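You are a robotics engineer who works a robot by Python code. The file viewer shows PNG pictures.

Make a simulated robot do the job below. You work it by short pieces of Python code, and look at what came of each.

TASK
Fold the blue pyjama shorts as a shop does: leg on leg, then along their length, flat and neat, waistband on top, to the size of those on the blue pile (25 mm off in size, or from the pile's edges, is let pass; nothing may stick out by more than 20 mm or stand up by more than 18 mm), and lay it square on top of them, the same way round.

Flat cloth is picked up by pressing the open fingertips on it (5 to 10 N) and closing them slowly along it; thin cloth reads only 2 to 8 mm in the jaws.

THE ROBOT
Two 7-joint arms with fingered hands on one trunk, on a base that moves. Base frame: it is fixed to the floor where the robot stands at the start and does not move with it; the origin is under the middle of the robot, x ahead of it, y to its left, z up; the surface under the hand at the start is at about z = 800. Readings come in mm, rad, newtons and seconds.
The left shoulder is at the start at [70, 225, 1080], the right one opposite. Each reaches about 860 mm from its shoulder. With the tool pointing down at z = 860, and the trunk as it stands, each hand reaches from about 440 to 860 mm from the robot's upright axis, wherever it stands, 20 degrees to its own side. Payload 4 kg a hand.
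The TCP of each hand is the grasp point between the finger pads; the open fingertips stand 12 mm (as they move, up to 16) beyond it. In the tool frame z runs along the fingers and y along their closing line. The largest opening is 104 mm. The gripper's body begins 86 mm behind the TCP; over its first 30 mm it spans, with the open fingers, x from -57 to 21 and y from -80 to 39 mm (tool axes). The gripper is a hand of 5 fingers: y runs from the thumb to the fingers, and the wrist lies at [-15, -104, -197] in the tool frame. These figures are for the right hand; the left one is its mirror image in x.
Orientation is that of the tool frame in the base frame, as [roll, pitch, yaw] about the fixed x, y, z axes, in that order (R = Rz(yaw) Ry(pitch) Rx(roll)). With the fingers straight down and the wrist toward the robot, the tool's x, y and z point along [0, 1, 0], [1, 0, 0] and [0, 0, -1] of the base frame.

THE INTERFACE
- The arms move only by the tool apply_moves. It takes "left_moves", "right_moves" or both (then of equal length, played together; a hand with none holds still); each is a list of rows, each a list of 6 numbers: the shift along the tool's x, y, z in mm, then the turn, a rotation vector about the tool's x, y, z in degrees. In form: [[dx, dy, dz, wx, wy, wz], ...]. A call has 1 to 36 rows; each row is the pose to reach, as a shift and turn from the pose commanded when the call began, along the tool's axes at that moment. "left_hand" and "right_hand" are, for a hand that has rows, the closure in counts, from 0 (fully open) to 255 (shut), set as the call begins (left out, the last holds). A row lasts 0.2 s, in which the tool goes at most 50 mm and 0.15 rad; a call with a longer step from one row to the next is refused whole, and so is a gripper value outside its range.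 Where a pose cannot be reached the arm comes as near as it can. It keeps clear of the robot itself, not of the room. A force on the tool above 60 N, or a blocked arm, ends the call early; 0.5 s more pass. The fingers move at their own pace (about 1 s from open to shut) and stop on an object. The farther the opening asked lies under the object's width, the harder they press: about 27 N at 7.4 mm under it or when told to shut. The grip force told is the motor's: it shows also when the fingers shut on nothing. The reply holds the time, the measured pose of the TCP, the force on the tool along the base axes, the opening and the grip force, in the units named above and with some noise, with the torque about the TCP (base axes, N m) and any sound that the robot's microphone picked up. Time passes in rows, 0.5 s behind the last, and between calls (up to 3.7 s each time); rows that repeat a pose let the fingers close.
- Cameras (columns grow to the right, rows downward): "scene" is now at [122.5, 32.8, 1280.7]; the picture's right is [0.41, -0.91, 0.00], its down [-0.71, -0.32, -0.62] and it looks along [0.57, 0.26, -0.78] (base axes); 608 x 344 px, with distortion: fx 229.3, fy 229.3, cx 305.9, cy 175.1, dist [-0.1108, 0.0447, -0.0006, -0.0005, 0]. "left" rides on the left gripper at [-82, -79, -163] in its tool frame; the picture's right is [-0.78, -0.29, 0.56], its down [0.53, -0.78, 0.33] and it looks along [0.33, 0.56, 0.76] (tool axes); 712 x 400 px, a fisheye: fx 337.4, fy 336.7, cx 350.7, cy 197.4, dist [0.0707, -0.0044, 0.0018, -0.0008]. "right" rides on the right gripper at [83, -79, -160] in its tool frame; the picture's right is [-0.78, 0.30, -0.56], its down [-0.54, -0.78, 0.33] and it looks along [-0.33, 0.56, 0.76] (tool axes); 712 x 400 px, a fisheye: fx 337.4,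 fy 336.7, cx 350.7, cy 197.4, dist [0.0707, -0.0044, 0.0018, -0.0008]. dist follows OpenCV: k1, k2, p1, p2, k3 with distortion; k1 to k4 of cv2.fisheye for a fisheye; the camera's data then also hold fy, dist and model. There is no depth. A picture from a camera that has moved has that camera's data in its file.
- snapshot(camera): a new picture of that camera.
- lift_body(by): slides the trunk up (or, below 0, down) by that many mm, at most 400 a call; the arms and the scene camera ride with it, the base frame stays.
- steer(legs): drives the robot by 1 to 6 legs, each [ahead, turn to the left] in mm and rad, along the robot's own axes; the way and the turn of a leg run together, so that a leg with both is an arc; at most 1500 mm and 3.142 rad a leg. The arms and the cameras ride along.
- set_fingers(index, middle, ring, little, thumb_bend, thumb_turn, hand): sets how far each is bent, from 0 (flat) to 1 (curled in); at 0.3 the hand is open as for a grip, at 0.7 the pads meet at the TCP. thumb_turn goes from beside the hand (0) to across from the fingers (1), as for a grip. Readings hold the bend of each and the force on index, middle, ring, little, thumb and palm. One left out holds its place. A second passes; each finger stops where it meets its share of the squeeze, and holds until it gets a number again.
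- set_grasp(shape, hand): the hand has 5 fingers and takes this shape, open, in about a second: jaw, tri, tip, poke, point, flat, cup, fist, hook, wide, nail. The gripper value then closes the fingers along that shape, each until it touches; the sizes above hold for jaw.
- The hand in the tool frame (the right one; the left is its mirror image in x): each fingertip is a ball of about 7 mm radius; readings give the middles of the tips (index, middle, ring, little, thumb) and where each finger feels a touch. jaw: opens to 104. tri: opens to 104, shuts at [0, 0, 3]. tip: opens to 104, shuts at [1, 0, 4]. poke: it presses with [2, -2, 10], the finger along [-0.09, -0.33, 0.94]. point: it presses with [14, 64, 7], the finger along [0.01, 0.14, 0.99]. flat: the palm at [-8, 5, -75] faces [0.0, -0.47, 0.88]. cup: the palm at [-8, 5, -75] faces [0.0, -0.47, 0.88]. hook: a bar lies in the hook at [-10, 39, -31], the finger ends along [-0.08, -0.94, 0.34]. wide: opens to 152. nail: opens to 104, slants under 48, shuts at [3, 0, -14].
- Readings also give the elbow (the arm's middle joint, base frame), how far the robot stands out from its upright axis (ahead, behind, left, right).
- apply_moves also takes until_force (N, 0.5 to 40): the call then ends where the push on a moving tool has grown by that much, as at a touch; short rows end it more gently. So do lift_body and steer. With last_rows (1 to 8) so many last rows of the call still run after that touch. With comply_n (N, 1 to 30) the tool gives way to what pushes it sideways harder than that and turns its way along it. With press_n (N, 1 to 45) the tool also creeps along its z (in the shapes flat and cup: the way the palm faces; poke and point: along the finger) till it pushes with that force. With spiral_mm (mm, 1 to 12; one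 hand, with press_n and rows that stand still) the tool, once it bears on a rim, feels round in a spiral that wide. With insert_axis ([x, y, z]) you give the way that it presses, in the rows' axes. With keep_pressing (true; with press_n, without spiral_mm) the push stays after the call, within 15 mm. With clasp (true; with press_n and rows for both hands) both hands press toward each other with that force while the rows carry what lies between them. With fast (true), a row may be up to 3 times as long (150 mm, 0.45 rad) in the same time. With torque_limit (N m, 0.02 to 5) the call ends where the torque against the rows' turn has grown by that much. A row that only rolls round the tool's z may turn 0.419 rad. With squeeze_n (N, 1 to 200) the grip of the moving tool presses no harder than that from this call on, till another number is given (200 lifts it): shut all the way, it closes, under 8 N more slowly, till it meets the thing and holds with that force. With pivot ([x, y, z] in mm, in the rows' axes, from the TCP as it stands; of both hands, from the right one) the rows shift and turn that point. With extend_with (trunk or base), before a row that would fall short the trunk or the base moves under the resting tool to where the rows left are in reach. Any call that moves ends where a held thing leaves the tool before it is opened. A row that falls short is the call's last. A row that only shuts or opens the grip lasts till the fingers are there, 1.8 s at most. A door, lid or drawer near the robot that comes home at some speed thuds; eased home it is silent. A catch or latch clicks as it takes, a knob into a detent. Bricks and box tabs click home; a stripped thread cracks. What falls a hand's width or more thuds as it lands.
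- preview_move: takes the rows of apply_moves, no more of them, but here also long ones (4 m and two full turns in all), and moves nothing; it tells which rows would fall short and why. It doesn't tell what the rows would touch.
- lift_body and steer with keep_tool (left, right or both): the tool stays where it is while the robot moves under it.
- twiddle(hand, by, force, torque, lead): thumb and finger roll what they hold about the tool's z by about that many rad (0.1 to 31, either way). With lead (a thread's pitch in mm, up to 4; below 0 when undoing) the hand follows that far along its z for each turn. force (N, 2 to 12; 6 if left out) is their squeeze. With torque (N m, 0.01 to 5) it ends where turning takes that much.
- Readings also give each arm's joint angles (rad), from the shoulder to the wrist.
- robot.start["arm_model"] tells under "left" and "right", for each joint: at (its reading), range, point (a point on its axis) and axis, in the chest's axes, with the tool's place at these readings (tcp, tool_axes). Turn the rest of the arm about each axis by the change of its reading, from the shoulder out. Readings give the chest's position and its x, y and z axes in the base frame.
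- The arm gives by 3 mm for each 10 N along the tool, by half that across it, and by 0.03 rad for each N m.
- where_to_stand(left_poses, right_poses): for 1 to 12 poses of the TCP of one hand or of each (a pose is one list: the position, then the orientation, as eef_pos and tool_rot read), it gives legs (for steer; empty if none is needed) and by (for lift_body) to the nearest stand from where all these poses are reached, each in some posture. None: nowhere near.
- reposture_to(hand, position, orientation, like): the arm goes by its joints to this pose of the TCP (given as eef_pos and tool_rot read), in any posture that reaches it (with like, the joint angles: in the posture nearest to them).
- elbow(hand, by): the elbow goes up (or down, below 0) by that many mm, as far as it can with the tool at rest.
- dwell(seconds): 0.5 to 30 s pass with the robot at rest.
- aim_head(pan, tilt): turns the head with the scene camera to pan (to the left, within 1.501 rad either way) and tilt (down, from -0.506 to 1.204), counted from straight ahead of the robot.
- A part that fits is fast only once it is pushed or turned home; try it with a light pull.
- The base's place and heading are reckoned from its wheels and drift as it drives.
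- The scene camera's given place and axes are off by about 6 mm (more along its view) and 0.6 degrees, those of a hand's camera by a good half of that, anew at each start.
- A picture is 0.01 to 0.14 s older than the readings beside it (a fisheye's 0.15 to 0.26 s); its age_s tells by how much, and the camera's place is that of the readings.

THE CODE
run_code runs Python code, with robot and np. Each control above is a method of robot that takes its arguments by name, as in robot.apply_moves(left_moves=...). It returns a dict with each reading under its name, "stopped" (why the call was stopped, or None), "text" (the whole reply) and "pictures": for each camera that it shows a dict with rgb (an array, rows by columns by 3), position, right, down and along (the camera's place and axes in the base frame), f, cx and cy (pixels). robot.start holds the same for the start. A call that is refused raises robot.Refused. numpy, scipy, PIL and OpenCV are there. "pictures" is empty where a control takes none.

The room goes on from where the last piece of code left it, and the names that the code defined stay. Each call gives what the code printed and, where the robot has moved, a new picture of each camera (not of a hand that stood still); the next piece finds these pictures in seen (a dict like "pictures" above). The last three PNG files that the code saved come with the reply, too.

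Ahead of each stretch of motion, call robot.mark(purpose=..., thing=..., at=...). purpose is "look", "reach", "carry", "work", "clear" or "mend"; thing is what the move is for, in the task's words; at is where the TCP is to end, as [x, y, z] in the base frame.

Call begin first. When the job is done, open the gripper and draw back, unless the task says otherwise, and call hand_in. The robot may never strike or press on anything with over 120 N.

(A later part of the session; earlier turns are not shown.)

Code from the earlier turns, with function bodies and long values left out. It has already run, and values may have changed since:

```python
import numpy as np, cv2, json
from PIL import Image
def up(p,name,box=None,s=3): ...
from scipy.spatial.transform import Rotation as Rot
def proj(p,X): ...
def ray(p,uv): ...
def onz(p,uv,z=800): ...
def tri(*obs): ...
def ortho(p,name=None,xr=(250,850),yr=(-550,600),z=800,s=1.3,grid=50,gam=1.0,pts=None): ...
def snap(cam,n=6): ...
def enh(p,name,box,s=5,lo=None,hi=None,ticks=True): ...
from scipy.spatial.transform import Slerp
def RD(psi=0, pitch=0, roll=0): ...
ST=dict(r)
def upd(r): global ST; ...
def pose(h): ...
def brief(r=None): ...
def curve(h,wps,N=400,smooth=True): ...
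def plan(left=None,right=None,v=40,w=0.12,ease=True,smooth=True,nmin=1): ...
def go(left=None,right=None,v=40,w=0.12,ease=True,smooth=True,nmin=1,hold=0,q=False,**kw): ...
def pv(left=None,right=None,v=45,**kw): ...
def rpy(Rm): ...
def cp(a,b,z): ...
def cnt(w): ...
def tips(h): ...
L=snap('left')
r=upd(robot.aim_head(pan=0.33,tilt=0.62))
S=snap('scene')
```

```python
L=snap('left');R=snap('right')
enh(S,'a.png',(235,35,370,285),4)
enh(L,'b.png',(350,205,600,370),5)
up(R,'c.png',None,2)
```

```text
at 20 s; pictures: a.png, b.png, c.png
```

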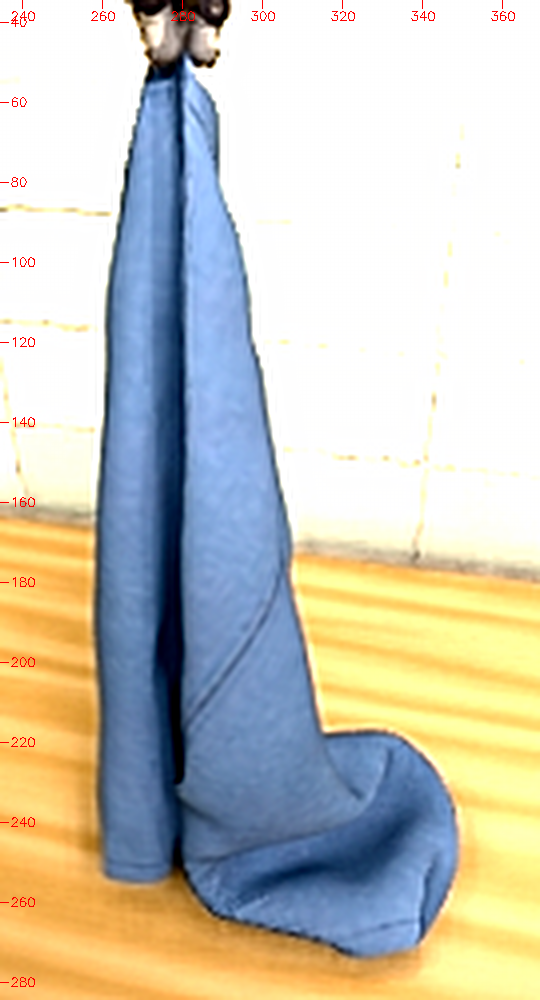

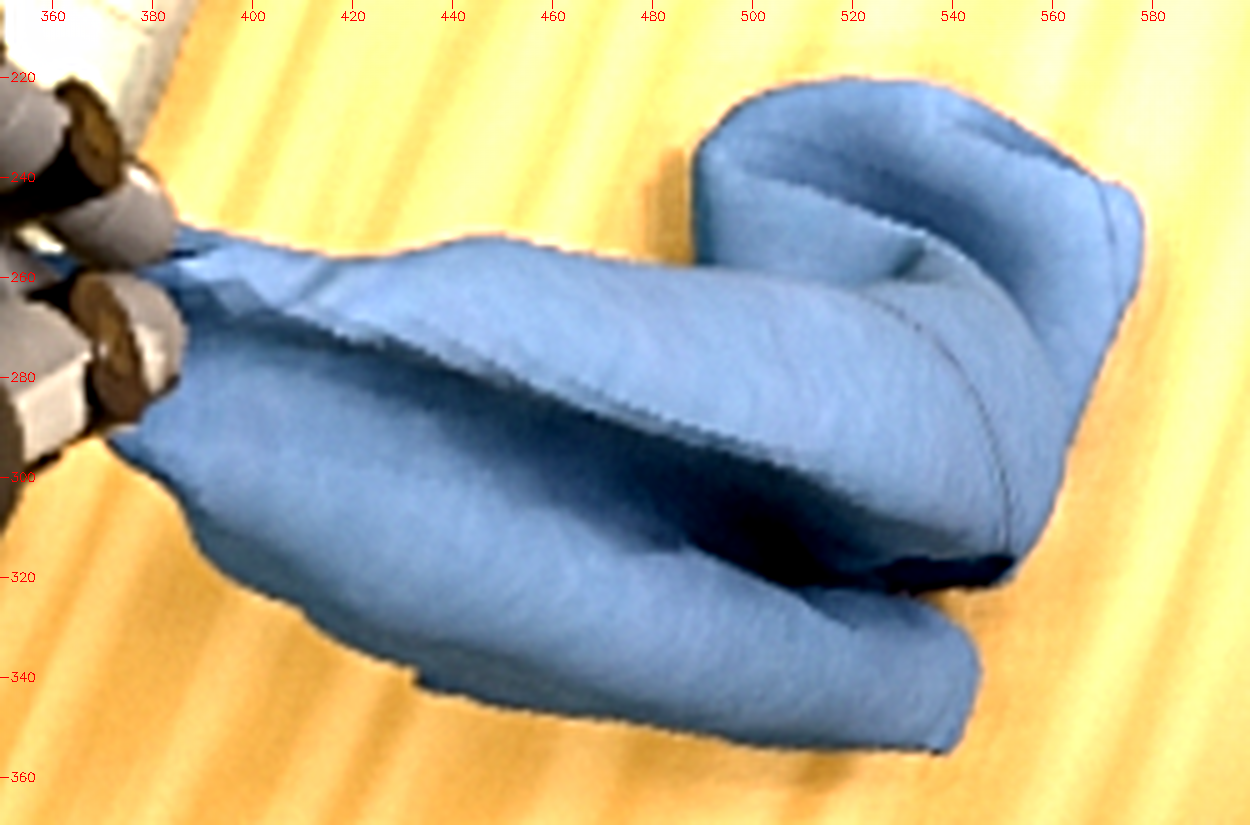

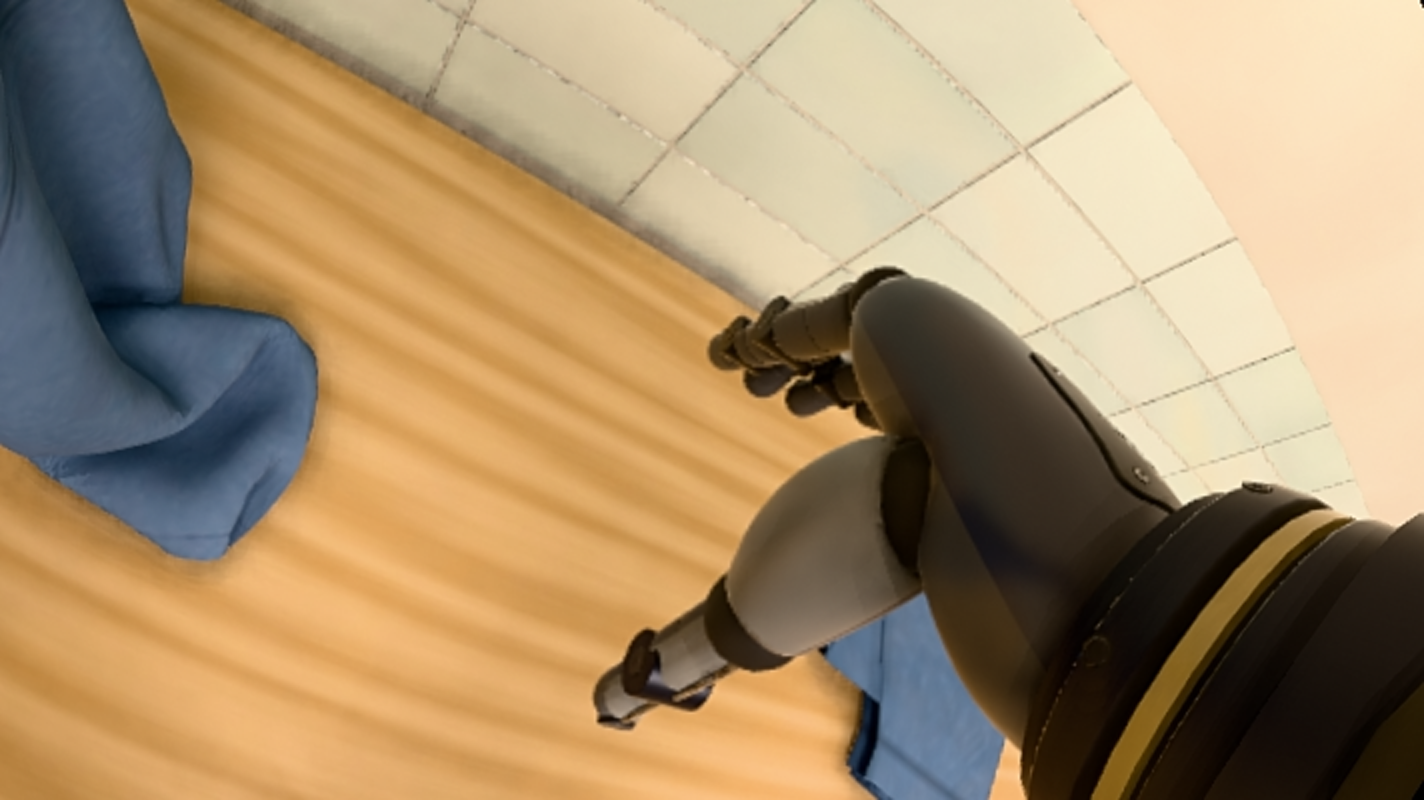

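```python
H=pose('left')[0]-[0,0,8]
d=ray(R,(95,82))[0]
for t in range(300,560,30):
    X=R['position']+d*t; print(t,X.round(),np.linalg.norm(X-H).round(),proj(S,X).round(),proj(L,X).round())
print('crotch',tri((S,(279.5,222)),(L,(551,316))))
print('hem',tri((S,(260.5,254)),(L,(538,355))))
print('hem2',tri((S,(339,271)),(L,(576,243)),(R,(113,277))))
enh(R,'a.png',(0,0,170,290),4,lo=10,hi=150)
```

```text
300 [ 550.  122. 1026.] 251.0 [326. 167.] [476. 229.]
330 [ 563.  135. 1002.] 272.0 [322. 172.] [468. 239.]
360 [576. 148. 978.] 294.0 [318. 176.] [461. 248.]
390 [588. 161. 954.] 318.0 [314. 180.] [454. 256.]
420 [601. 173. 930.] 343.0 [311. 184.] [448. 263.]
450 [614. 186. 906.] 368.0 [308. 187.] [442. 269.]
480 [627. 199. 882.] 394.0 [305. 190.] [437. 275.]
510 [639. 212. 858.] 421.0 [302. 193.] [433. 280.]
540 [652. 225. 834.] 448.0 [300. 195.] [429. 285.]
crotch (array([425.3, 180.6, 959.6]), [3.0, 3.0])
hem (array([421.7, 243.4, 825.8]), [0.3, 0.3])
hem2 (array([449.2,  48.8, 810.7]), [3.5, 5.8, 6.5])
at 20 s; pictures: a.png
```

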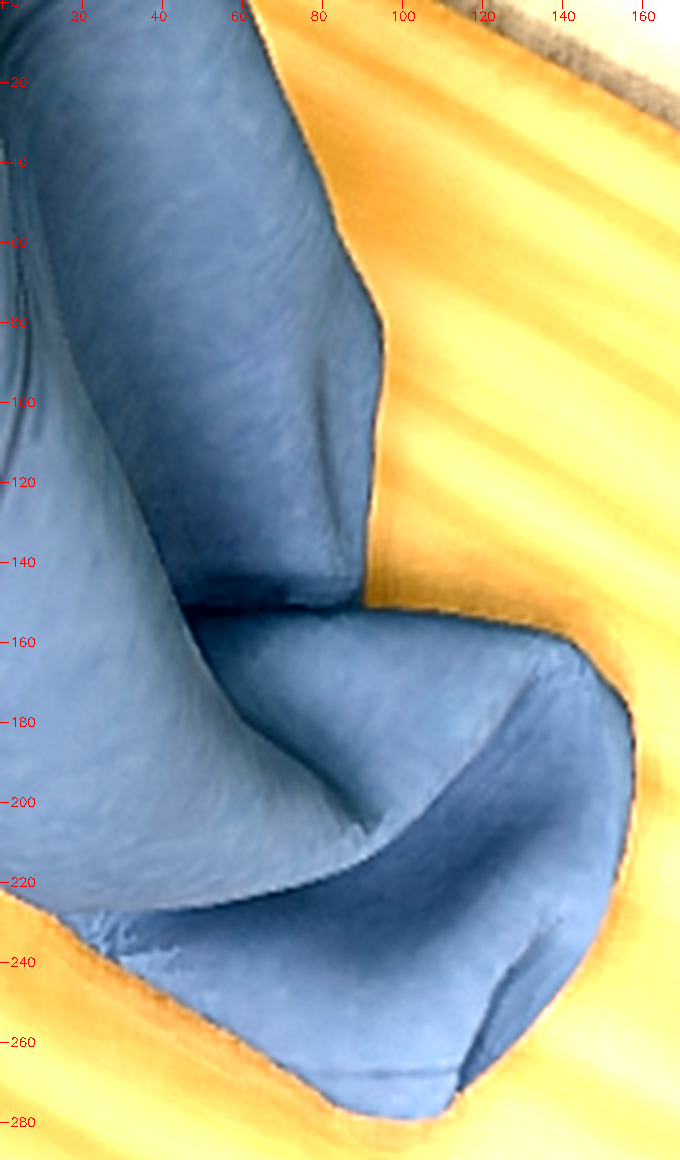

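```python
for tgt,psi in(([520,200,1270],-110),([480,150,1200],-120),([450,150,1150],-130),([450,200,1150],-120),([480,100,1250],-110)):
    print(tgt,psi); pv(left=[(tgt,RD(psi))])
```

```text
[520, 200, 1270] -110
left hand would fall short: row 6, 7, 8, 9, 10 (row 6: joint 2 at its end (1 is at the shoulder); short by 0.0 mm and 0.052 rad; the last pose is in reach with the trunk moved by 100.0 mm; with extend_with the robot looks for a place from which the rows are in reach)
left fingertips at the last pose, as now bent (base frame): [[512.0, 200.0, 1266.0], [529.0, 197.0, 1266.0], [545.0, 190.0, 1269.0], [559.0, 183.0, 1282.0], [521.0, 211.0, 1268.0]]
[480, 150, 1200] -120
left hand would fall short: row 10, 11 (row 10: joint 2 at its end (1 is at the shoulder); short by 5.0 mm and 0.07 rad; another posture of the arm reaches the last pose; with extend_with the robot looks for a place from which the rows are in reach)
left fingertips at the last pose, as now bent (base frame): [[473.0, 151.0, 1196.0], [489.0, 145.0, 1196.0], [503.0, 136.0, 1199.0], [516.0, 126.0, 1212.0], [484.0, 160.0, 1198.0]]
[450, 150, 1150] -130
every row is in reach
left fingertips at the last pose, as now bent (base frame): [[443.0, 152.0, 1146.0], [458.0, 144.0, 1146.0], [470.0, 132.0, 1149.0], [481.0, 120.0, 1162.0], [455.0, 159.0, 1148.0]]
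[450, 200, 1150] -120
every row is in reach
left fingertips at the last pose, as now bent (base frame): [[443.0, 201.0, 1146.0], [459.0, 195.0, 1146.0], [473.0, 186.0, 1149.0], [486.0, 176.0, 1162.0], [454.0, 210.0, 1148.0]]
[480, 100, 1250] -110
left hand would fall short: row 6, 7, 8, 9, 10 (row 6: joint 2 at its end (1 is at the shoulder); short by 3.0 mm and 0.035 rad; another posture of the arm reaches the last pose; with extend_with the robot looks for a place from which the rows are in reach)
left fingertips at the last pose, as now bent (base frame): [[472.0, 100.0, 1246.0], [489.0, 97.0, 1246.0], [505.0, 90.0, 1249.0], [519.0, 83.0, 1262.0], [481.0, 111.0, 1248.0]]
at 20 s; pictures: scene
```

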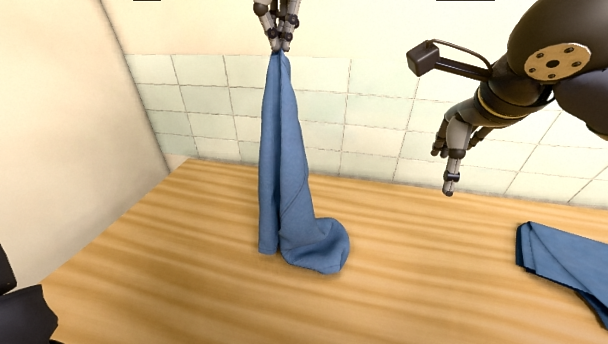

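```python
robot.mark(purpose='work',thing='blue pyjama shorts, hanging them free and turning the waistband to the right hand',at=[470,200,1490])
r=upd(robot.lift_body(by=230)); brief(r)
r=go(left=[([470,200,1490],RD(-122))],w=0.11,extend_with='trunk')
print(r['chest position'])
S=snap('scene'); up(S,'a.png',None,2.5)
```

```text
t 23.2 stopped None
left [520.7, 200.9, 1498.4] [3.142, 0.0, 0.942] F [-2.1, -2.0, -3.9] w 0.0 g 26.9 ff [0.1, 0.0, 0.0, 0.1, 0.0, 0.0] elb [210.0, 412.0, 1545.0]
right [502.2, -90.4, 1332.9] [-3.14, 0.0, 1.571] F [-1.1, -0.9, 0.3] w 103.7 g 0.2 ff [0.0, 0.0, 0.0, 0.0, 0.0, 0.0] elb [363.0, -368.0, 1368.0]
t 29.7 stopped None
left [468.6, 198.8, 1491.1] [3.14, -0.003, -0.557] F [-1.7, 0.6, -5.5] w 0.0 g 26.9 ff [0.0, 0.0, 0.0, 0.0, 0.0, 0.1] elb [299.0, 398.0, 1525.0]
right [501.4, -90.9, 1383.4] [-3.14, 0.0, 1.571] F [0.2, -0.9, 0.5] w 103.7 g 0.1 ff [0.0, 0.1, 0.1, 0.1, 0.0, 0.1] elb [363.0, -368.0, 1417.0]
["left joints allow a turn about the tool's z of: [0.0, -2.967]", 'moved under the tool (ahead, left, up): [0.0, 0.0, 50.0]']
[0.7, 0.2, 1360.2]
at 30 s; pictures: scene, right, left, a.png
```

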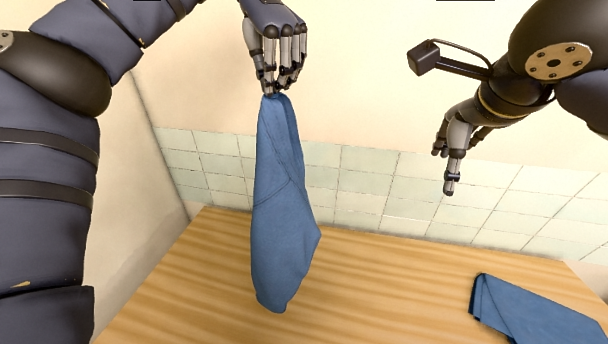

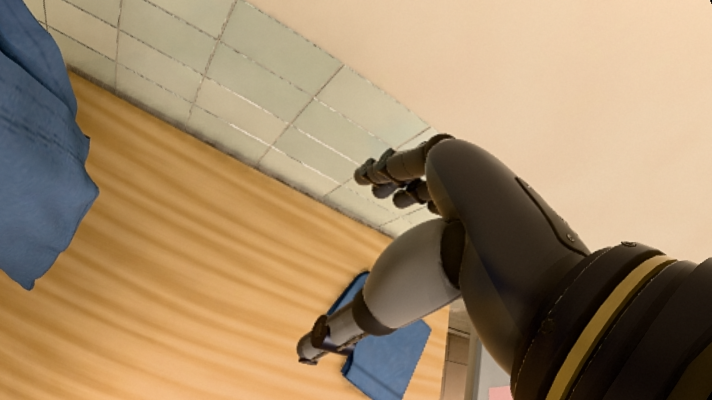

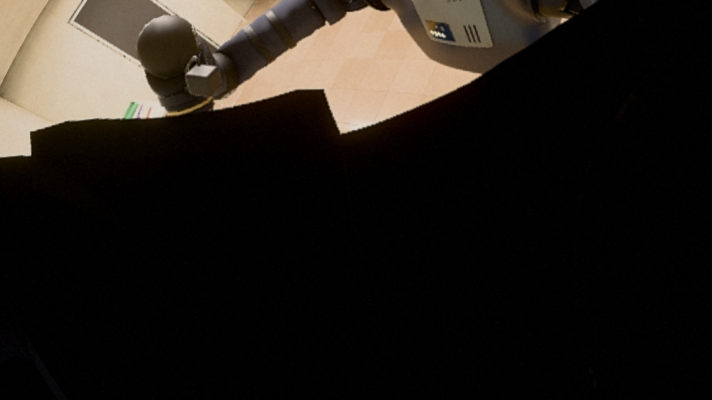

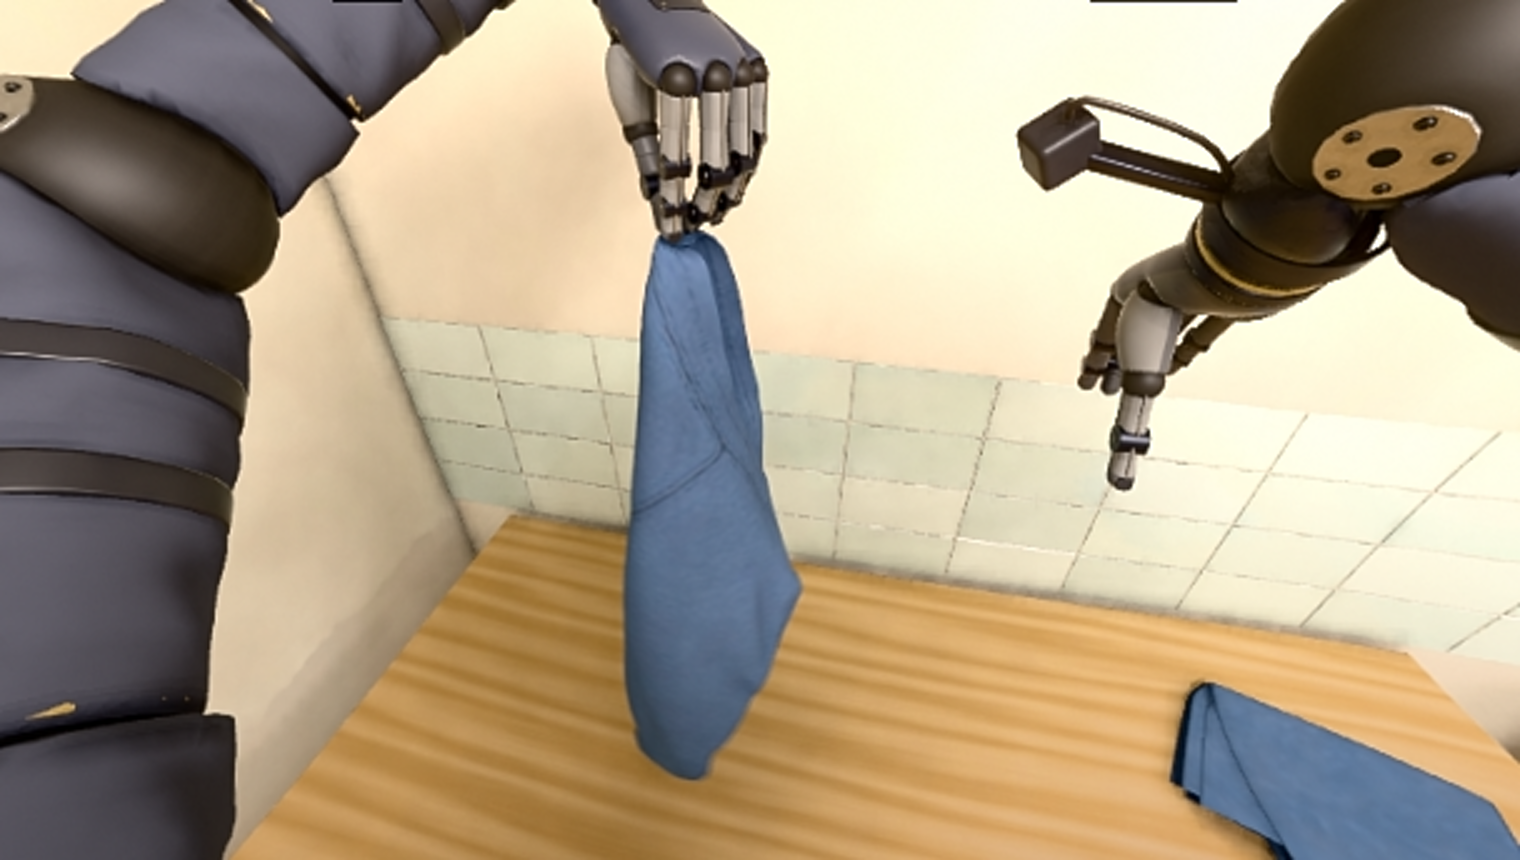

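```python
S=snap('scene',8);R=snap('right',8)
enh(S,'a.png',(235,80,345,320),4.5)
enh(R,'b.png',(0,0,130,300),3.6,lo=10,hi=150)
enh(R,'c.png',(0,40,120,220),6,lo=30,hi=130)
```

```text
at 36 s; pictures: a.png, b.png, c.png
```

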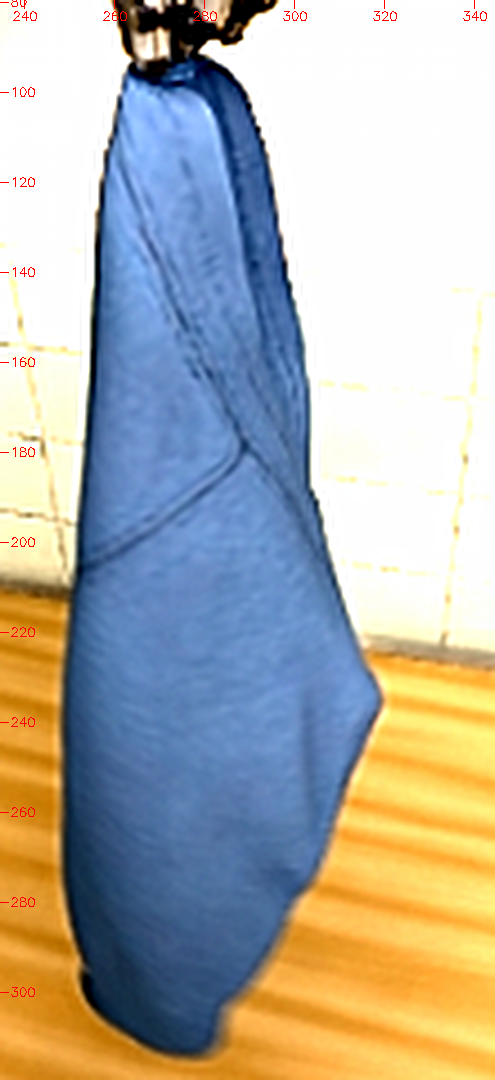

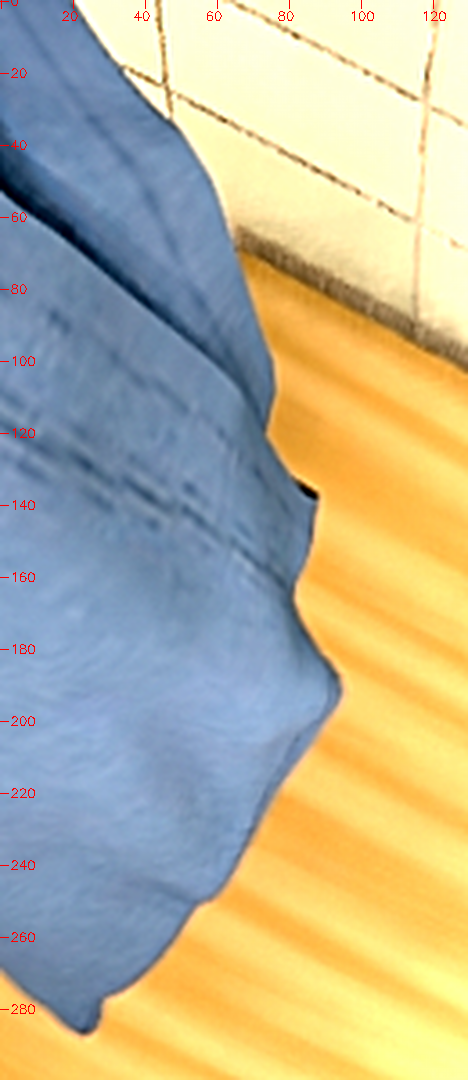

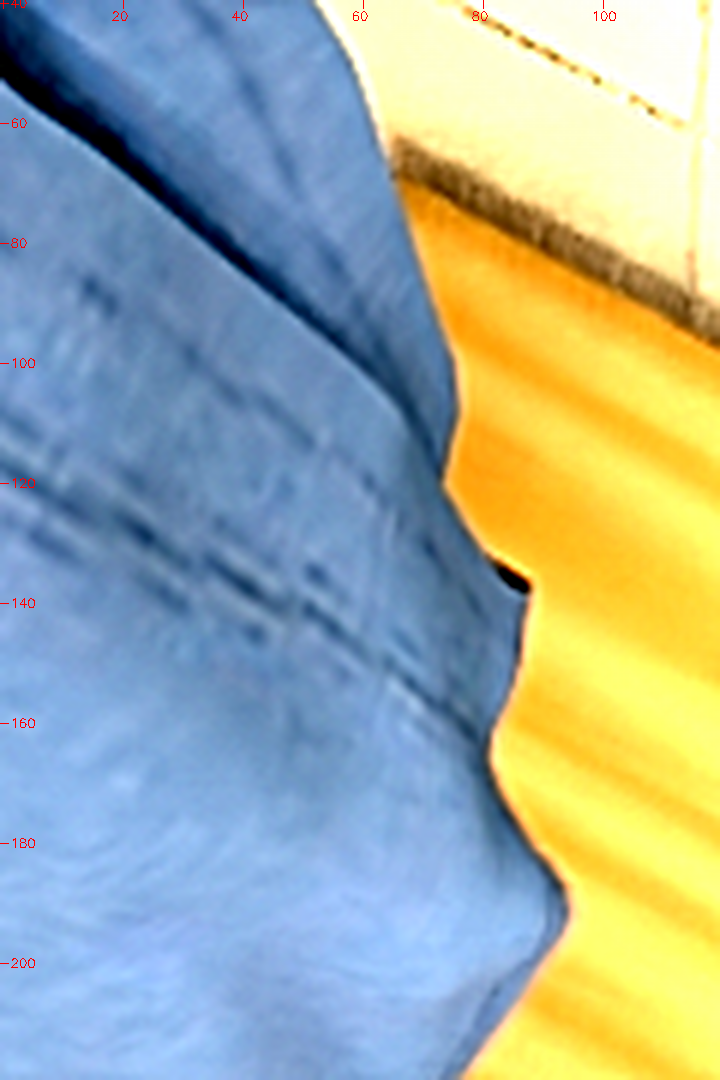

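```python
H=pose('left')[0]-[0,0,8]
print('kink',tri((S,(319.3,235)),(R,(94,191))))
print('k2',tri((S,(303,277)),(R,(58,249))))
print('bottom',tri((S,(281,313)),(R,(24,286))))
for nm,uv in (('corner',(88,138)),('band',(81,164)),('edge',(66,106)),('edge2',(20,67))):
    d=ray(R,uv)[0]; print(nm)
    for t in range(300,600,30):
        X=R['position']+d*t; print('  ',t,X.round(),np.linalg.norm(X-H).round(),proj(S,X).round())
```

```text
kink (array([ 531.8,  126. , 1098.7]), [0.6, 0.6])
k2 (array([ 452.6,  146.4, 1006.1]), [1.7, 1.7])
bottom (array([375.8, 185.2, 921.6]), [2.5, 2.5])
corner
   300 [ 519.  103. 1283.] 228.0 [331. 186.]
   330 [ 528.  114. 1256.] 249.0 [326. 191.]
   360 [ 538.  125. 1230.] 273.0 [322. 197.]
   390 [ 547.  136. 1204.] 297.0 [319. 201.]
   420 [ 557.  147. 1178.] 322.0 [315. 206.]
   450 [ 567.  158. 1151.] 348.0 [312. 210.]
   480 [ 576.  169. 1125.] 375.0 [309. 213.]
   510 [ 586.  180. 1099.] 402.0 [307. 216.]
   540 [ 595.  191. 1073.] 429.0 [304. 220.]
   570 [ 605.  202. 1047.] 457.0 [302. 222.]
band
   300 [ 501.   96. 1274.] 235.0 [332. 195.]
   330 [ 509.  107. 1247.] 257.0 [327. 201.]
   360 [ 516.  117. 1220.] 280.0 [323. 206.]
   390 [ 524.  127. 1193.] 304.0 [319. 212.]
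   420 [ 532.  138. 1166.] 329.0 [316. 216.]
   450 [ 540.  148. 1139.] 355.0 [312. 221.]
   480 [ 547.  158. 1112.] 382.0 [310. 225.]
   510 [ 555.  169. 1085.] 409.0 [307. 228.]
   540 [ 563.  179. 1058.] 436.0 [304. 232.]
   570 [ 571.  189. 1031.] 464.0 [302. 235.]
edge
   300 [ 524.  129. 1297.] 206.0 [320. 177.]
   330 [ 534.  142. 1272.] 228.0 [315. 182.]
   360 [ 544.  156. 1248.] 251.0 [311. 187.]
   390 [ 554.  169. 1223.] 276.0 [307. 191.]
   420 [ 564.  183. 1198.] 301.0 [303. 195.]
   450 [ 574.  197. 1173.] 327.0 [299. 199.]
   480 [ 584.  210. 1148.] 354.0 [296. 202.]
   510 [ 594.  224. 1124.] 382.0 [293. 205.]
   540 [ 605.  237. 1099.] 409.0 [291. 208.]
   570 [ 615.  251. 1074.] 437.0 [288. 210.]
edge2
   300 [ 517.  168. 1320.] 173.0 [302. 166.]
   330 [ 527.  185. 1297.] 195.0 [296. 171.]
   360 [ 536.  203. 1275.] 219.0 [291. 175.]
   390 [ 546.  220. 1253.] 244.0 [286. 179.]
   420 [ 555.  238. 1230.] 270.0 [281. 183.]
   450 [ 564.  255. 1208.] 297.0 [277. 186.]
   480 [ 574.  273. 1185.] 325.0 [273. 189.]
   510 [ 583.  290. 1163.] 352.0 [270. 192.]
   540 [ 593.  308. 1140.] 381.0 [267. 195.]
   570 [ 602.  325. 1118.] 409.0 [264. 197.]
at 36 s; pictures: none, as the robot has not moved
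```

```python
def Rzy(z,y):
    z=np.array(z,float); z/=np.linalg.norm(z); y=np.array(y,float); y-=z*(y@z); y/=np.linalg.norm(y)
    return np.c_[np.cross(y,z),y,z]
Rg=Rzy([-0.48,0.1,-0.87],[-0.1,1,0])
W2=np.array([575,167,1128.])
pre=W2-Rg[:,2]*85+np.array([15,-25,0])
def info(p,Rm,h='right'):
    sx=1 if h=='right' else -1
    print('tcp',np.round(p),'wrist',(p+Rm@[-15*sx,-104,-197]).round(),'cam',(p+Rm@[83*sx,-79,-160]).round(),'idx',(p+Rm@[6*sx,59,3]).round(),'thumb',(p+Rm@[0,-60,2]).round())
info(pre,Rg); info(W2,Rg)
Rmid=Slerp([0,1],Rot.from_matrix([pose('right')[1],Rg]))(0.6).as_matrix()
pv(right=[([610,20,1290],Rmid),(pre,Rg),W2+Rg[:,2]*20])
```

```text
tcp [ 631.  133. 1202.] wrist [ 742.   12. 1353.] cam [ 637.   32. 1370.] idx [ 622.  192. 1210.] thumb [ 632.   74. 1193.]
tcp [ 575.  167. 1128.] wrist [ 686.   46. 1279.] cam [ 581.   65. 1296.] idx [ 567.  225. 1136.] thumb [ 576.  108. 1118.]
right hand would fall short: row 8, 9, 10, 11, 12, 13, 14, 15, 16, 17 (row 8: joint 7 at its end (1 is at the shoulder); short by 15.0 mm and 0.087 rad; no clear posture reaches the last pose from here; it does with the base 100.0 mm ahead and 0.0 to the left; it does with the tool turned by [0.332, -0.332, -0.227] rad about the base axes; with extend_with the robot looks for a place from which the rows are in reach)
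right fingertips at the last pose, as now bent (base frame): [[557.0, 226.0, 1119.0], [571.0, 229.0, 1110.0], [588.0, 230.0, 1105.0], [610.0, 227.0, 1115.0], [566.0, 111.0, 1102.0]]
at 38 s; pictures: scene
```

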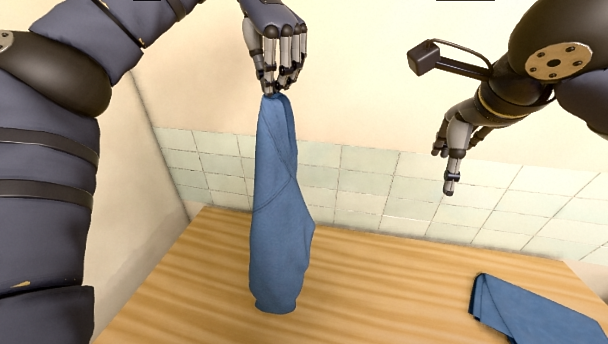

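```python
ims=[]
for i in range(5):
    s_=robot.snapshot(camera='scene'); ims.append(s_['pictures']['scene']['rgb'][80:330,230:340])
print(s_['text'])
Image.fromarray(cv2.resize(np.hstack(ims),None,fx=2.6,fy=2.6,interpolation=cv2.INTER_CUBIC)).save('a.png')
R=snap('right',4); enh(R,'b.png',(0,0,130,300),3.6,lo=10,hi=150)
for z_,y_ in(([-0.2,0.2,-0.95],[0.1,1,0]),([0,0,-1],[0,1,0]),([-0.3,0.5,-0.8],[0,1,0]),([-0.3,0.0,-0.95],[0.5,1,0])):
    Rg=Rzy(z_,y_); print(z_,y_); pv(right=[(W2,Rg)])
```

```text
taken
[-0.2, 0.2, -0.95] [0.1, 1, 0]
right hand would fall short: row 9, 10, 11 (row 9: joint 7 at its end (1 is at the shoulder); short by 35.0 mm and 0.14 rad; another posture of the arm reaches the last pose; with extend_with the robot looks for a place from which the rows are in reach)
right fingertips at the last pose, as now bent (base frame): [[576.0, 225.0, 1137.0], [593.0, 224.0, 1132.0], [610.0, 222.0, 1132.0], [628.0, 215.0, 1147.0], [566.0, 110.0, 1116.0]]
[0, 0, -1] [0, 1, 0]
right hand would fall short: row 9, 10, 11, 12 (row 9: joint 7 at its end (1 is at the shoulder); short by 17.0 mm and 0.07 rad; another posture of the arm reaches the last pose; with extend_with the robot looks for a place from which the rows are in reach)
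right fingertips at the last pose, as now bent (base frame): [[569.0, 225.0, 1125.0], [586.0, 226.0, 1124.0], [603.0, 226.0, 1128.0], [618.0, 224.0, 1147.0], [575.0, 108.0, 1126.0]]
[-0.3, 0.5, -0.8] [0, 1, 0]
right hand would fall short: row 9, 10, 11, 12 (row 9: joint 7 at its end (1 is at the shoulder); short by 22.0 mm and 0.087 rad; another posture of the arm reaches the last pose; with extend_with the robot looks for a place from which the rows are in reach)
right fingertips at the last pose, as now bent (base frame): [[578.0, 219.0, 1155.0], [594.0, 220.0, 1149.0], [611.0, 218.0, 1146.0], [631.0, 207.0, 1156.0], [564.0, 117.0, 1099.0]]
[-0.3, 0.0, -0.95] [0.5, 1, 0]
right hand would fall short: row 8, 9 (row 8: joint 7 at its end (1 is at the shoulder); short by 10.0 mm and 0.035 rad; another posture of the arm reaches the last pose; with extend_with the robot looks for a place from which the rows are in reach)
right fingertips at the last pose, as now bent (base frame): [[592.0, 222.0, 1120.0], [607.0, 216.0, 1114.0], [623.0, 208.0, 1113.0], [641.0, 200.0, 1127.0], [550.0, 114.0, 1134.0]]
at 38 s; pictures: scene, a.png, b.png
```

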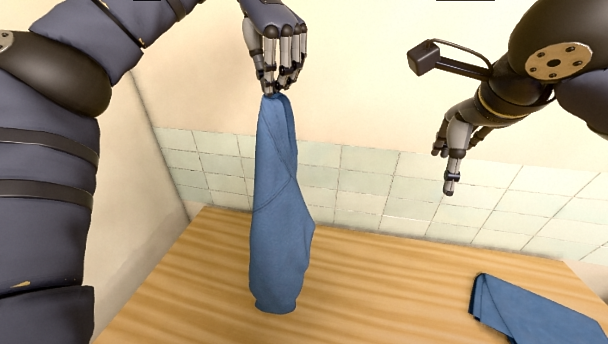

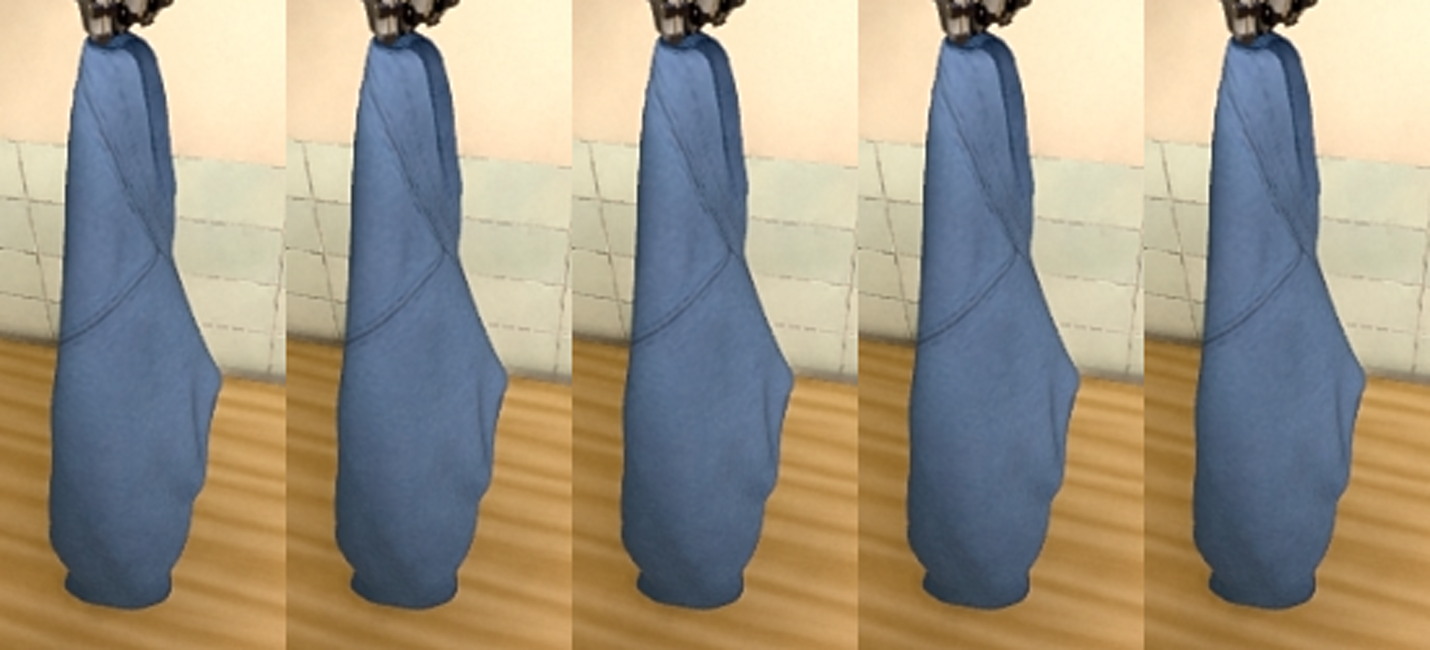

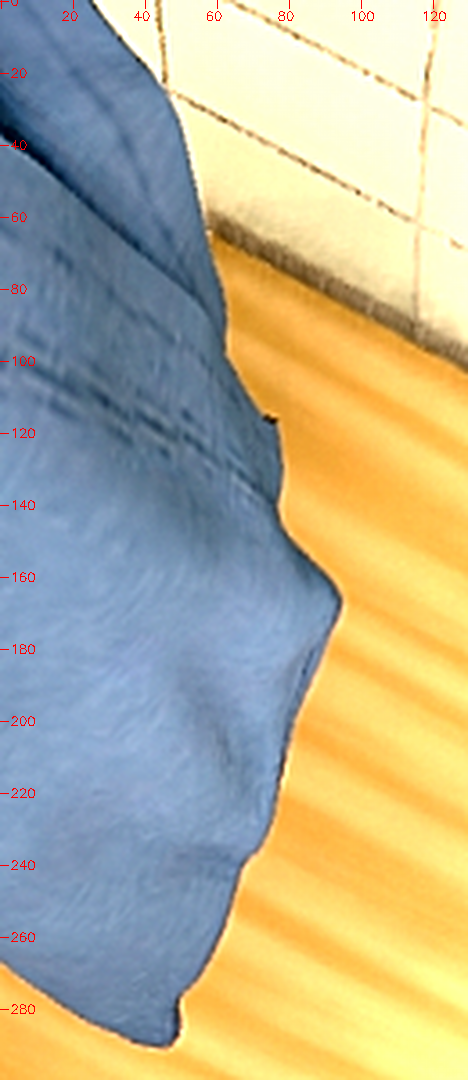

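```python
for tgt,psi in(([440,0,1440],-122),([440,0,1400],-122),([420,-30,1400],-115)):
    pv(left=[(tgt,RD(psi))],right=[([470,-360,1300],RD(10))])
```

```text
left hand would fall short: row 2, 3, 4, 5, 6, 7 (row 2: joint 2 at its end (1 is at the shoulder); short by 15.0 mm and 0.0 rad; another posture of the arm reaches the last pose; with extend_with the robot looks for a place from which the rows are in reach)
left fingertips at the last pose, as now bent (base frame): [[432.0, 2.0, 1436.0], [449.0, -3.0, 1437.0], [463.0, -14.0, 1439.0], [475.0, -24.0, 1452.0], [443.0, 12.0, 1438.0]]
right fingertips at the last pose, as now bent (base frame): [[525.0, -344.0, 1297.0], [529.0, -360.0, 1296.0], [532.0, -377.0, 1300.0], [533.0, -392.0, 1319.0], [411.0, -370.0, 1298.0]]
left hand would fall short: row 3, 4, 5, 6, 7 (row 3: joint 2 at its end (1 is at the shoulder); short by 21.0 mm and 0.0 rad; another posture of the arm reaches the last pose; with extend_with the robot looks for a place from which the rows are in reach)
left fingertips at the last pose, as now bent (base frame): [[432.0, 2.0, 1396.0], [449.0, -3.0, 1397.0], [463.0, -13.0, 1399.0], [475.0, -24.0, 1412.0], [443.0, 12.0, 1398.0]]
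right fingertips at the last pose, as now bent (base frame): [[525.0, -344.0, 1297.0], [529.0, -360.0, 1296.0], [532.0, -377.0, 1300.0], [533.0, -392.0, 1319.0], [411.0, -370.0, 1298.0]]
left hand would fall short: row 3, 4, 5, 6, 7 (row 3: joint 2 at its end (1 is at the shoulder); short by 14.0 mm and 0.0 rad; another posture of the arm reaches the last pose; with extend_with the robot looks for a place from which the rows are in reach)
left fingertips at the last pose, as now bent (base frame): [[412.0, -29.0, 1396.0], [430.0, -32.0, 1397.0], [444.0, -41.0, 1399.0], [458.0, -49.0, 1412.0], [422.0, -18.0, 1398.0]]
right fingertips at the last pose, as now bent (base frame): [[525.0, -344.0, 1297.0], [529.0, -360.0, 1296.0], [532.0, -377.0, 1300.0], [533.0, -392.0, 1319.0], [411.0, -370.0, 1298.0]]
at 38 s; pictures: scene
```

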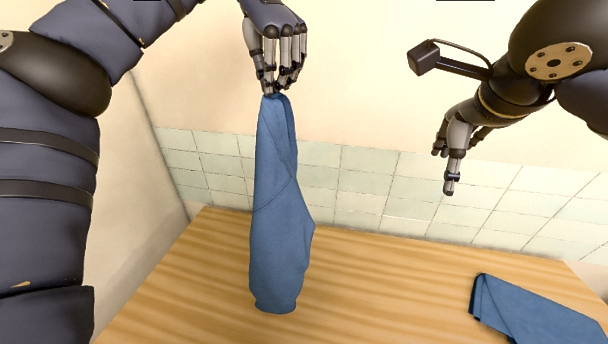

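```python
AM=robot.start['arm_model']
def fk(h,q,full=False):
    m=AM[h]; Rm=np.eye(3); t=np.zeros(3); pts=[]; axs=[]
    for i in range(7):
        a=np.array(m['axis'][i]); a=a/np.linalg.norm(a); c=np.array(m['point'][i])
        pts.append(Rm@c+t); axs.append(Rm@a)
        Ri=Rot.from_rotvec(a*(q[i]-m['at'][i])).as_matrix()
        t=t+Rm@(c-Ri@c); Rm=Rm@Ri
    p=Rm@np.array(m['tcp'])+t; Ro=Rm@np.array(m['tool_axes']).T
    return (p,Ro,np.array(pts),np.array(axs)) if full else (p,Ro)
def ik(h,p,Rm,q0,it=60):
    q=np.array(q0,float); lim=np.array(AM[h]['range']); mid=lim.mean(1); hw=(lim[:,1]-lim[:,0])/2
    for i in range(it):
        pp,Ro,pts,axs=fk(h,q,True)
        e=np.r_[(p-pp)/300,Rot.from_matrix(Rm@Ro.T).as_rotvec()]
        J=np.r_[np.cross(axs,pp-pts).T/300,axs.T]
        Jp=J.T@np.linalg.inv(J@J.T+1e-3*np.eye(6))
        g=-((q-mid)/hw)**7/hw*0.15
        dq=Jp@e+(np.eye(7)-Jp@J)@g
        q=np.clip(q+dq*min(1,0.3/max(abs(dq).max(),1e-9)),lim[:,0]+.02,lim[:,1]-.02)
    pp,Ro=fk(h,q)
    return q,np.linalg.norm(p-pp),Rot.from_matrix(Rm@Ro.T).magnitude()
def sim(h,poses,cz,q0=None,base=(0,0,0)):
    q=np.array(ST[h+'_joint angles'] if q0 is None else q0)
    B=Rot.from_euler('z',base[2],degrees=True).as_matrix()
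    for p,Rm in poses:
        q,e,a=ik(h,B.T@(np.array(p,float)-[base[0],base[1],cz]),B.T@Rm,q)
        print(h,np.round(p),'err',round(e),round(a,2),q.round(2))
    return q
print(ST['left_joint angles'],fk('left',ST['left_joint angles'])[0]+ST['chest position'],ST['left_eef_pos'])
for tgt,psi in(([420,60,1400],-112),([440,40,1380],-110),([440,0,1380],-100)):
    print(tgt,psi); pv(left=[(tgt,RD(psi))])
```

```text
[-0.944, 2.532, 1.548, 1.063, 2.609, -2.0, -1.246] [ 468.21694139  198.53418653 1491.88141873] [468.6, 198.8, 1491.1]
[420, 60, 1400] -112
every row is in reach
left fingertips at the last pose, as now bent (base frame): [[412.0, 61.0, 1396.0], [430.0, 59.0, 1397.0], [445.0, 51.0, 1399.0], [459.0, 43.0, 1412.0], [421.0, 72.0, 1398.0]]
[440, 40, 1380] -110
left hand would fall short: row 5 (row 5: joint 1, 2 at its end (1 is at the shoulder); short by 11.0 mm and 0.017 rad; another posture of the arm reaches the last pose; with extend_with the robot looks for a place from which the rows are in reach)
left fingertips at the last pose, as now bent (base frame): [[432.0, 41.0, 1376.0], [450.0, 39.0, 1377.0], [465.0, 32.0, 1379.0], [479.0, 24.0, 1392.0], [441.0, 52.0, 1378.0]]
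[440, 0, 1380] -100
left hand would fall short: row 5, 6 (row 5: joint 2 at its end (1 is at the shoulder); short by 21.0 mm and 0.035 rad; another posture of the arm reaches the last pose; with extend_with the robot looks for a place from which the rows are in reach)
left fingertips at the last pose, as now bent (base frame): [[432.0, -1.0, 1376.0], [450.0, 1.0, 1377.0], [466.0, -4.0, 1379.0], [482.0, -9.0, 1392.0], [439.0, 12.0, 1378.0]]
at 38 s; pictures: scene
```

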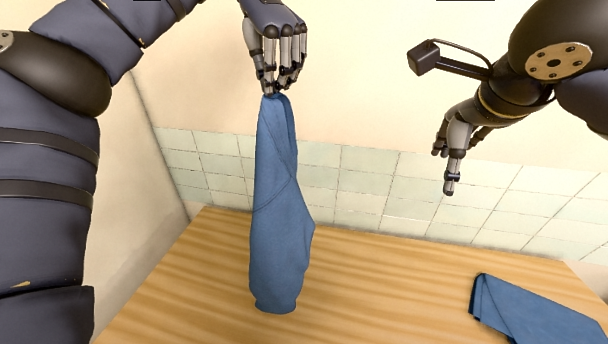

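```python
lw=[([420,65,1405],RD(-112)),([415,150,1280],RD(-108)),([425,340,1070],RD(-100)),([450,520,900],RD(-65))]
rw=[([500,-230,1310],RD(0)),([500,-240,1240],RD(3)),([500,-190,1140],RD(10)),([490,-120,1060],RD(20))]
pv(left=lw,right=rw,v=35)
```

```text
left hand would fall short: row 23, 24, 25, 26 (row 23: joint 1, 5 at its end (1 is at the shoulder); short by 28.0 mm and 0.07 rad; another posture of the arm reaches the last pose; with extend_with the robot looks for a place from which the rows are in reach)
left fingertips at the last pose, as now bent (base frame): [[445.0, 517.0, 897.0], [458.0, 528.0, 898.0], [475.0, 534.0, 900.0], [490.0, 539.0, 913.0], [443.0, 531.0, 899.0]]
right fingertips at the last pose, as now bent (base frame): [[542.0, -94.0, 1057.0], [549.0, -110.0, 1056.0], [555.0, -126.0, 1060.0], [558.0, -141.0, 1079.0], [434.0, -140.0, 1058.0]]
at 38 s; pictures: scene
```

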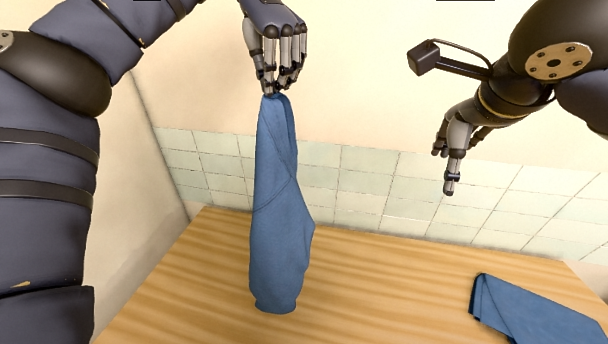

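```python
def pvq(**kw):
    v=kw.pop('v',35); m=plan(v=v,**kw); t=robot.preview_move(**m)['text']
    print(len(list(m.values())[0]),[l for l in t.split('\n') if 'fingertips' not in l])
for lw in ([([420,65,1405],RD(-112)),([415,150,1280],RD(-105)),([425,340,1070],RD(-85)),([460,520,900],RD(-35))],
           [([420,65,1405],RD(-112)),([415,150,1280],RD(-100)),([440,340,1070],RD(-70)),([480,520,900],RD(-25))],
           [([420,65,1405],RD(-112)),([420,150,1280],RD(-108)),([450,340,1070],RD(-90)),([500,500,920],RD(-40))]):
    pvq(left=lw,right=rw); sim('left',lw,1360)
```

```text
26 ['left hand would fall short: row 23, 24, 25, 26 (row 23: joint 1, 5 at its end (1 is at the shoulder); short by 12.0 mm and 0.035 rad; another posture of the arm reaches the last pose; with extend_with the robot looks for a place from which the rows are in reach)']
left [ 420   65 1405] err 0 0.0 [-0.93  2.52  1.43  1.6   2.62 -1.4  -0.94]
left [ 415  150 1280] err 0 0.0 [-0.87  2.24  1.04  1.9   2.55 -1.15 -1.11]
left [ 425  340 1070] err 0 0.0 [-0.89  1.92  0.42  1.78  2.47 -0.87 -1.55]
left [460 520 900] err 143 0.28 [-1.13  1.8   0.5   1.39  2.84 -0.41 -1.68]
26 ['left hand would fall short: row 23, 24, 25, 26 (row 23: joint 1, 5 at its end (1 is at the shoulder); short by 11.0 mm and 0.035 rad; another posture of the arm reaches the last pose; with extend_with the robot looks for a place from which the rows are in reach)']
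left [ 420   65 1405] err 0 0.0 [-0.93  2.52  1.43  1.6   2.62 -1.4  -0.94]
left [ 415  150 1280] err 0 0.0 [-0.85  2.22  1.03  1.93  2.52 -1.1  -1.02]
left [ 440  340 1070] err 0 0.0 [-0.85  1.88  0.39  1.83  2.39 -0.71 -1.28]
left [480 520 900] err 139 0.25 [-1.13  1.79  0.5   1.44  2.84 -0.27 -1.49]
26 ['left hand would fall short: row 22, 23, 24, 25, 26 (row 22: joint 1, 5 at its end (1 is at the shoulder); short by 9.0 mm and 0.035 rad; another posture of the arm reaches the last pose; with extend_with the robot looks for a place from which the rows are in reach)']
left [ 420   65 1405] err 0 0.0 [-0.93  2.52  1.43  1.6   2.62 -1.4  -0.94]
left [ 420  150 1280] err 0 0.0 [-0.89  2.27  1.05  1.86  2.57 -1.19 -1.17]
left [ 450  340 1070] err 0 0.0 [-1.    2.03  0.49  1.66  2.58 -0.93 -1.68]
left [500 500 920] err 189 0.37 [-1.13  1.92  0.59  1.28  2.84 -0.5  -1.69]
at 38 s; pictures: scene
```

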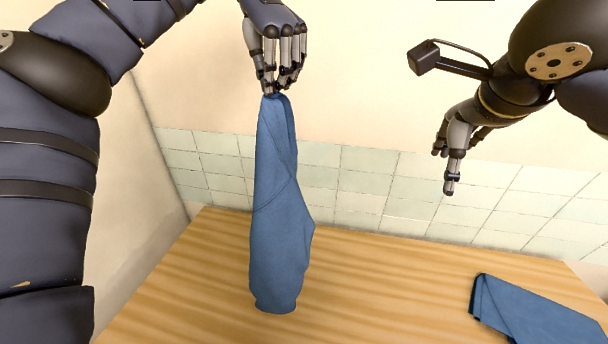

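```python
lw=[([420,65,1405],RD(-112)),([415,150,1280],RD(-106)),([425,340,1070],RD(-88)),([455,520,900],RD(-40))]
rw=[([500,-230,1320],RD(0)),([500,-240,1270],RD(3)),([500,-190,1200],RD(10)),([490,-120,1140],RD(20))]
robot.mark(purpose='work',thing='blue pyjama shorts, trailing them out to bare the second waist corner',at=[455,520,900])
r=go(left=lw,right=rw,v=35,extend_with='trunk')
print(r['chest position'],r['left_joint angles'])
r=upd(robot.aim_head(pan=0.3,tilt=1.0))
S=snap('scene'); R=snap('right'); L=snap('left'); up(S,'a.png',None,2.5)
```

```text
t 46.8 stopped None
left [454.7, 522.4, 901.2] [-3.14, -0.004, 0.873] F [-0.2, -0.7, -0.3] w 0.0 g 27.1 ff [0.1, 0.0, 0.1, 0.0, 0.0, 0.0] elb [150.0, 545.0, 1295.0]
right [489.5, -120.1, 1140.7] [-3.138, 0.002, 1.916] F [0.7, -1.4, -0.1] w 103.7 g 0.1 ff [0.0, 0.1, 0.1, 0.0, 0.0, 0.1] elb [305.0, -457.0, 1266.0]
["left joints allow a turn about the tool's z of: [0.0, -1.047]", "right joints allow a turn about the tool's z of: [5.585, -0.524]", 'moved under the tool (ahead, left, up): [0.0, 0.0, -80.0]']
[0.3, -0.2, 1280.1] [-1.159, 1.787, 0.419, 1.365, 2.773, -0.607, -1.548]
at 50 s; pictures: scene, right, left, a.png
```

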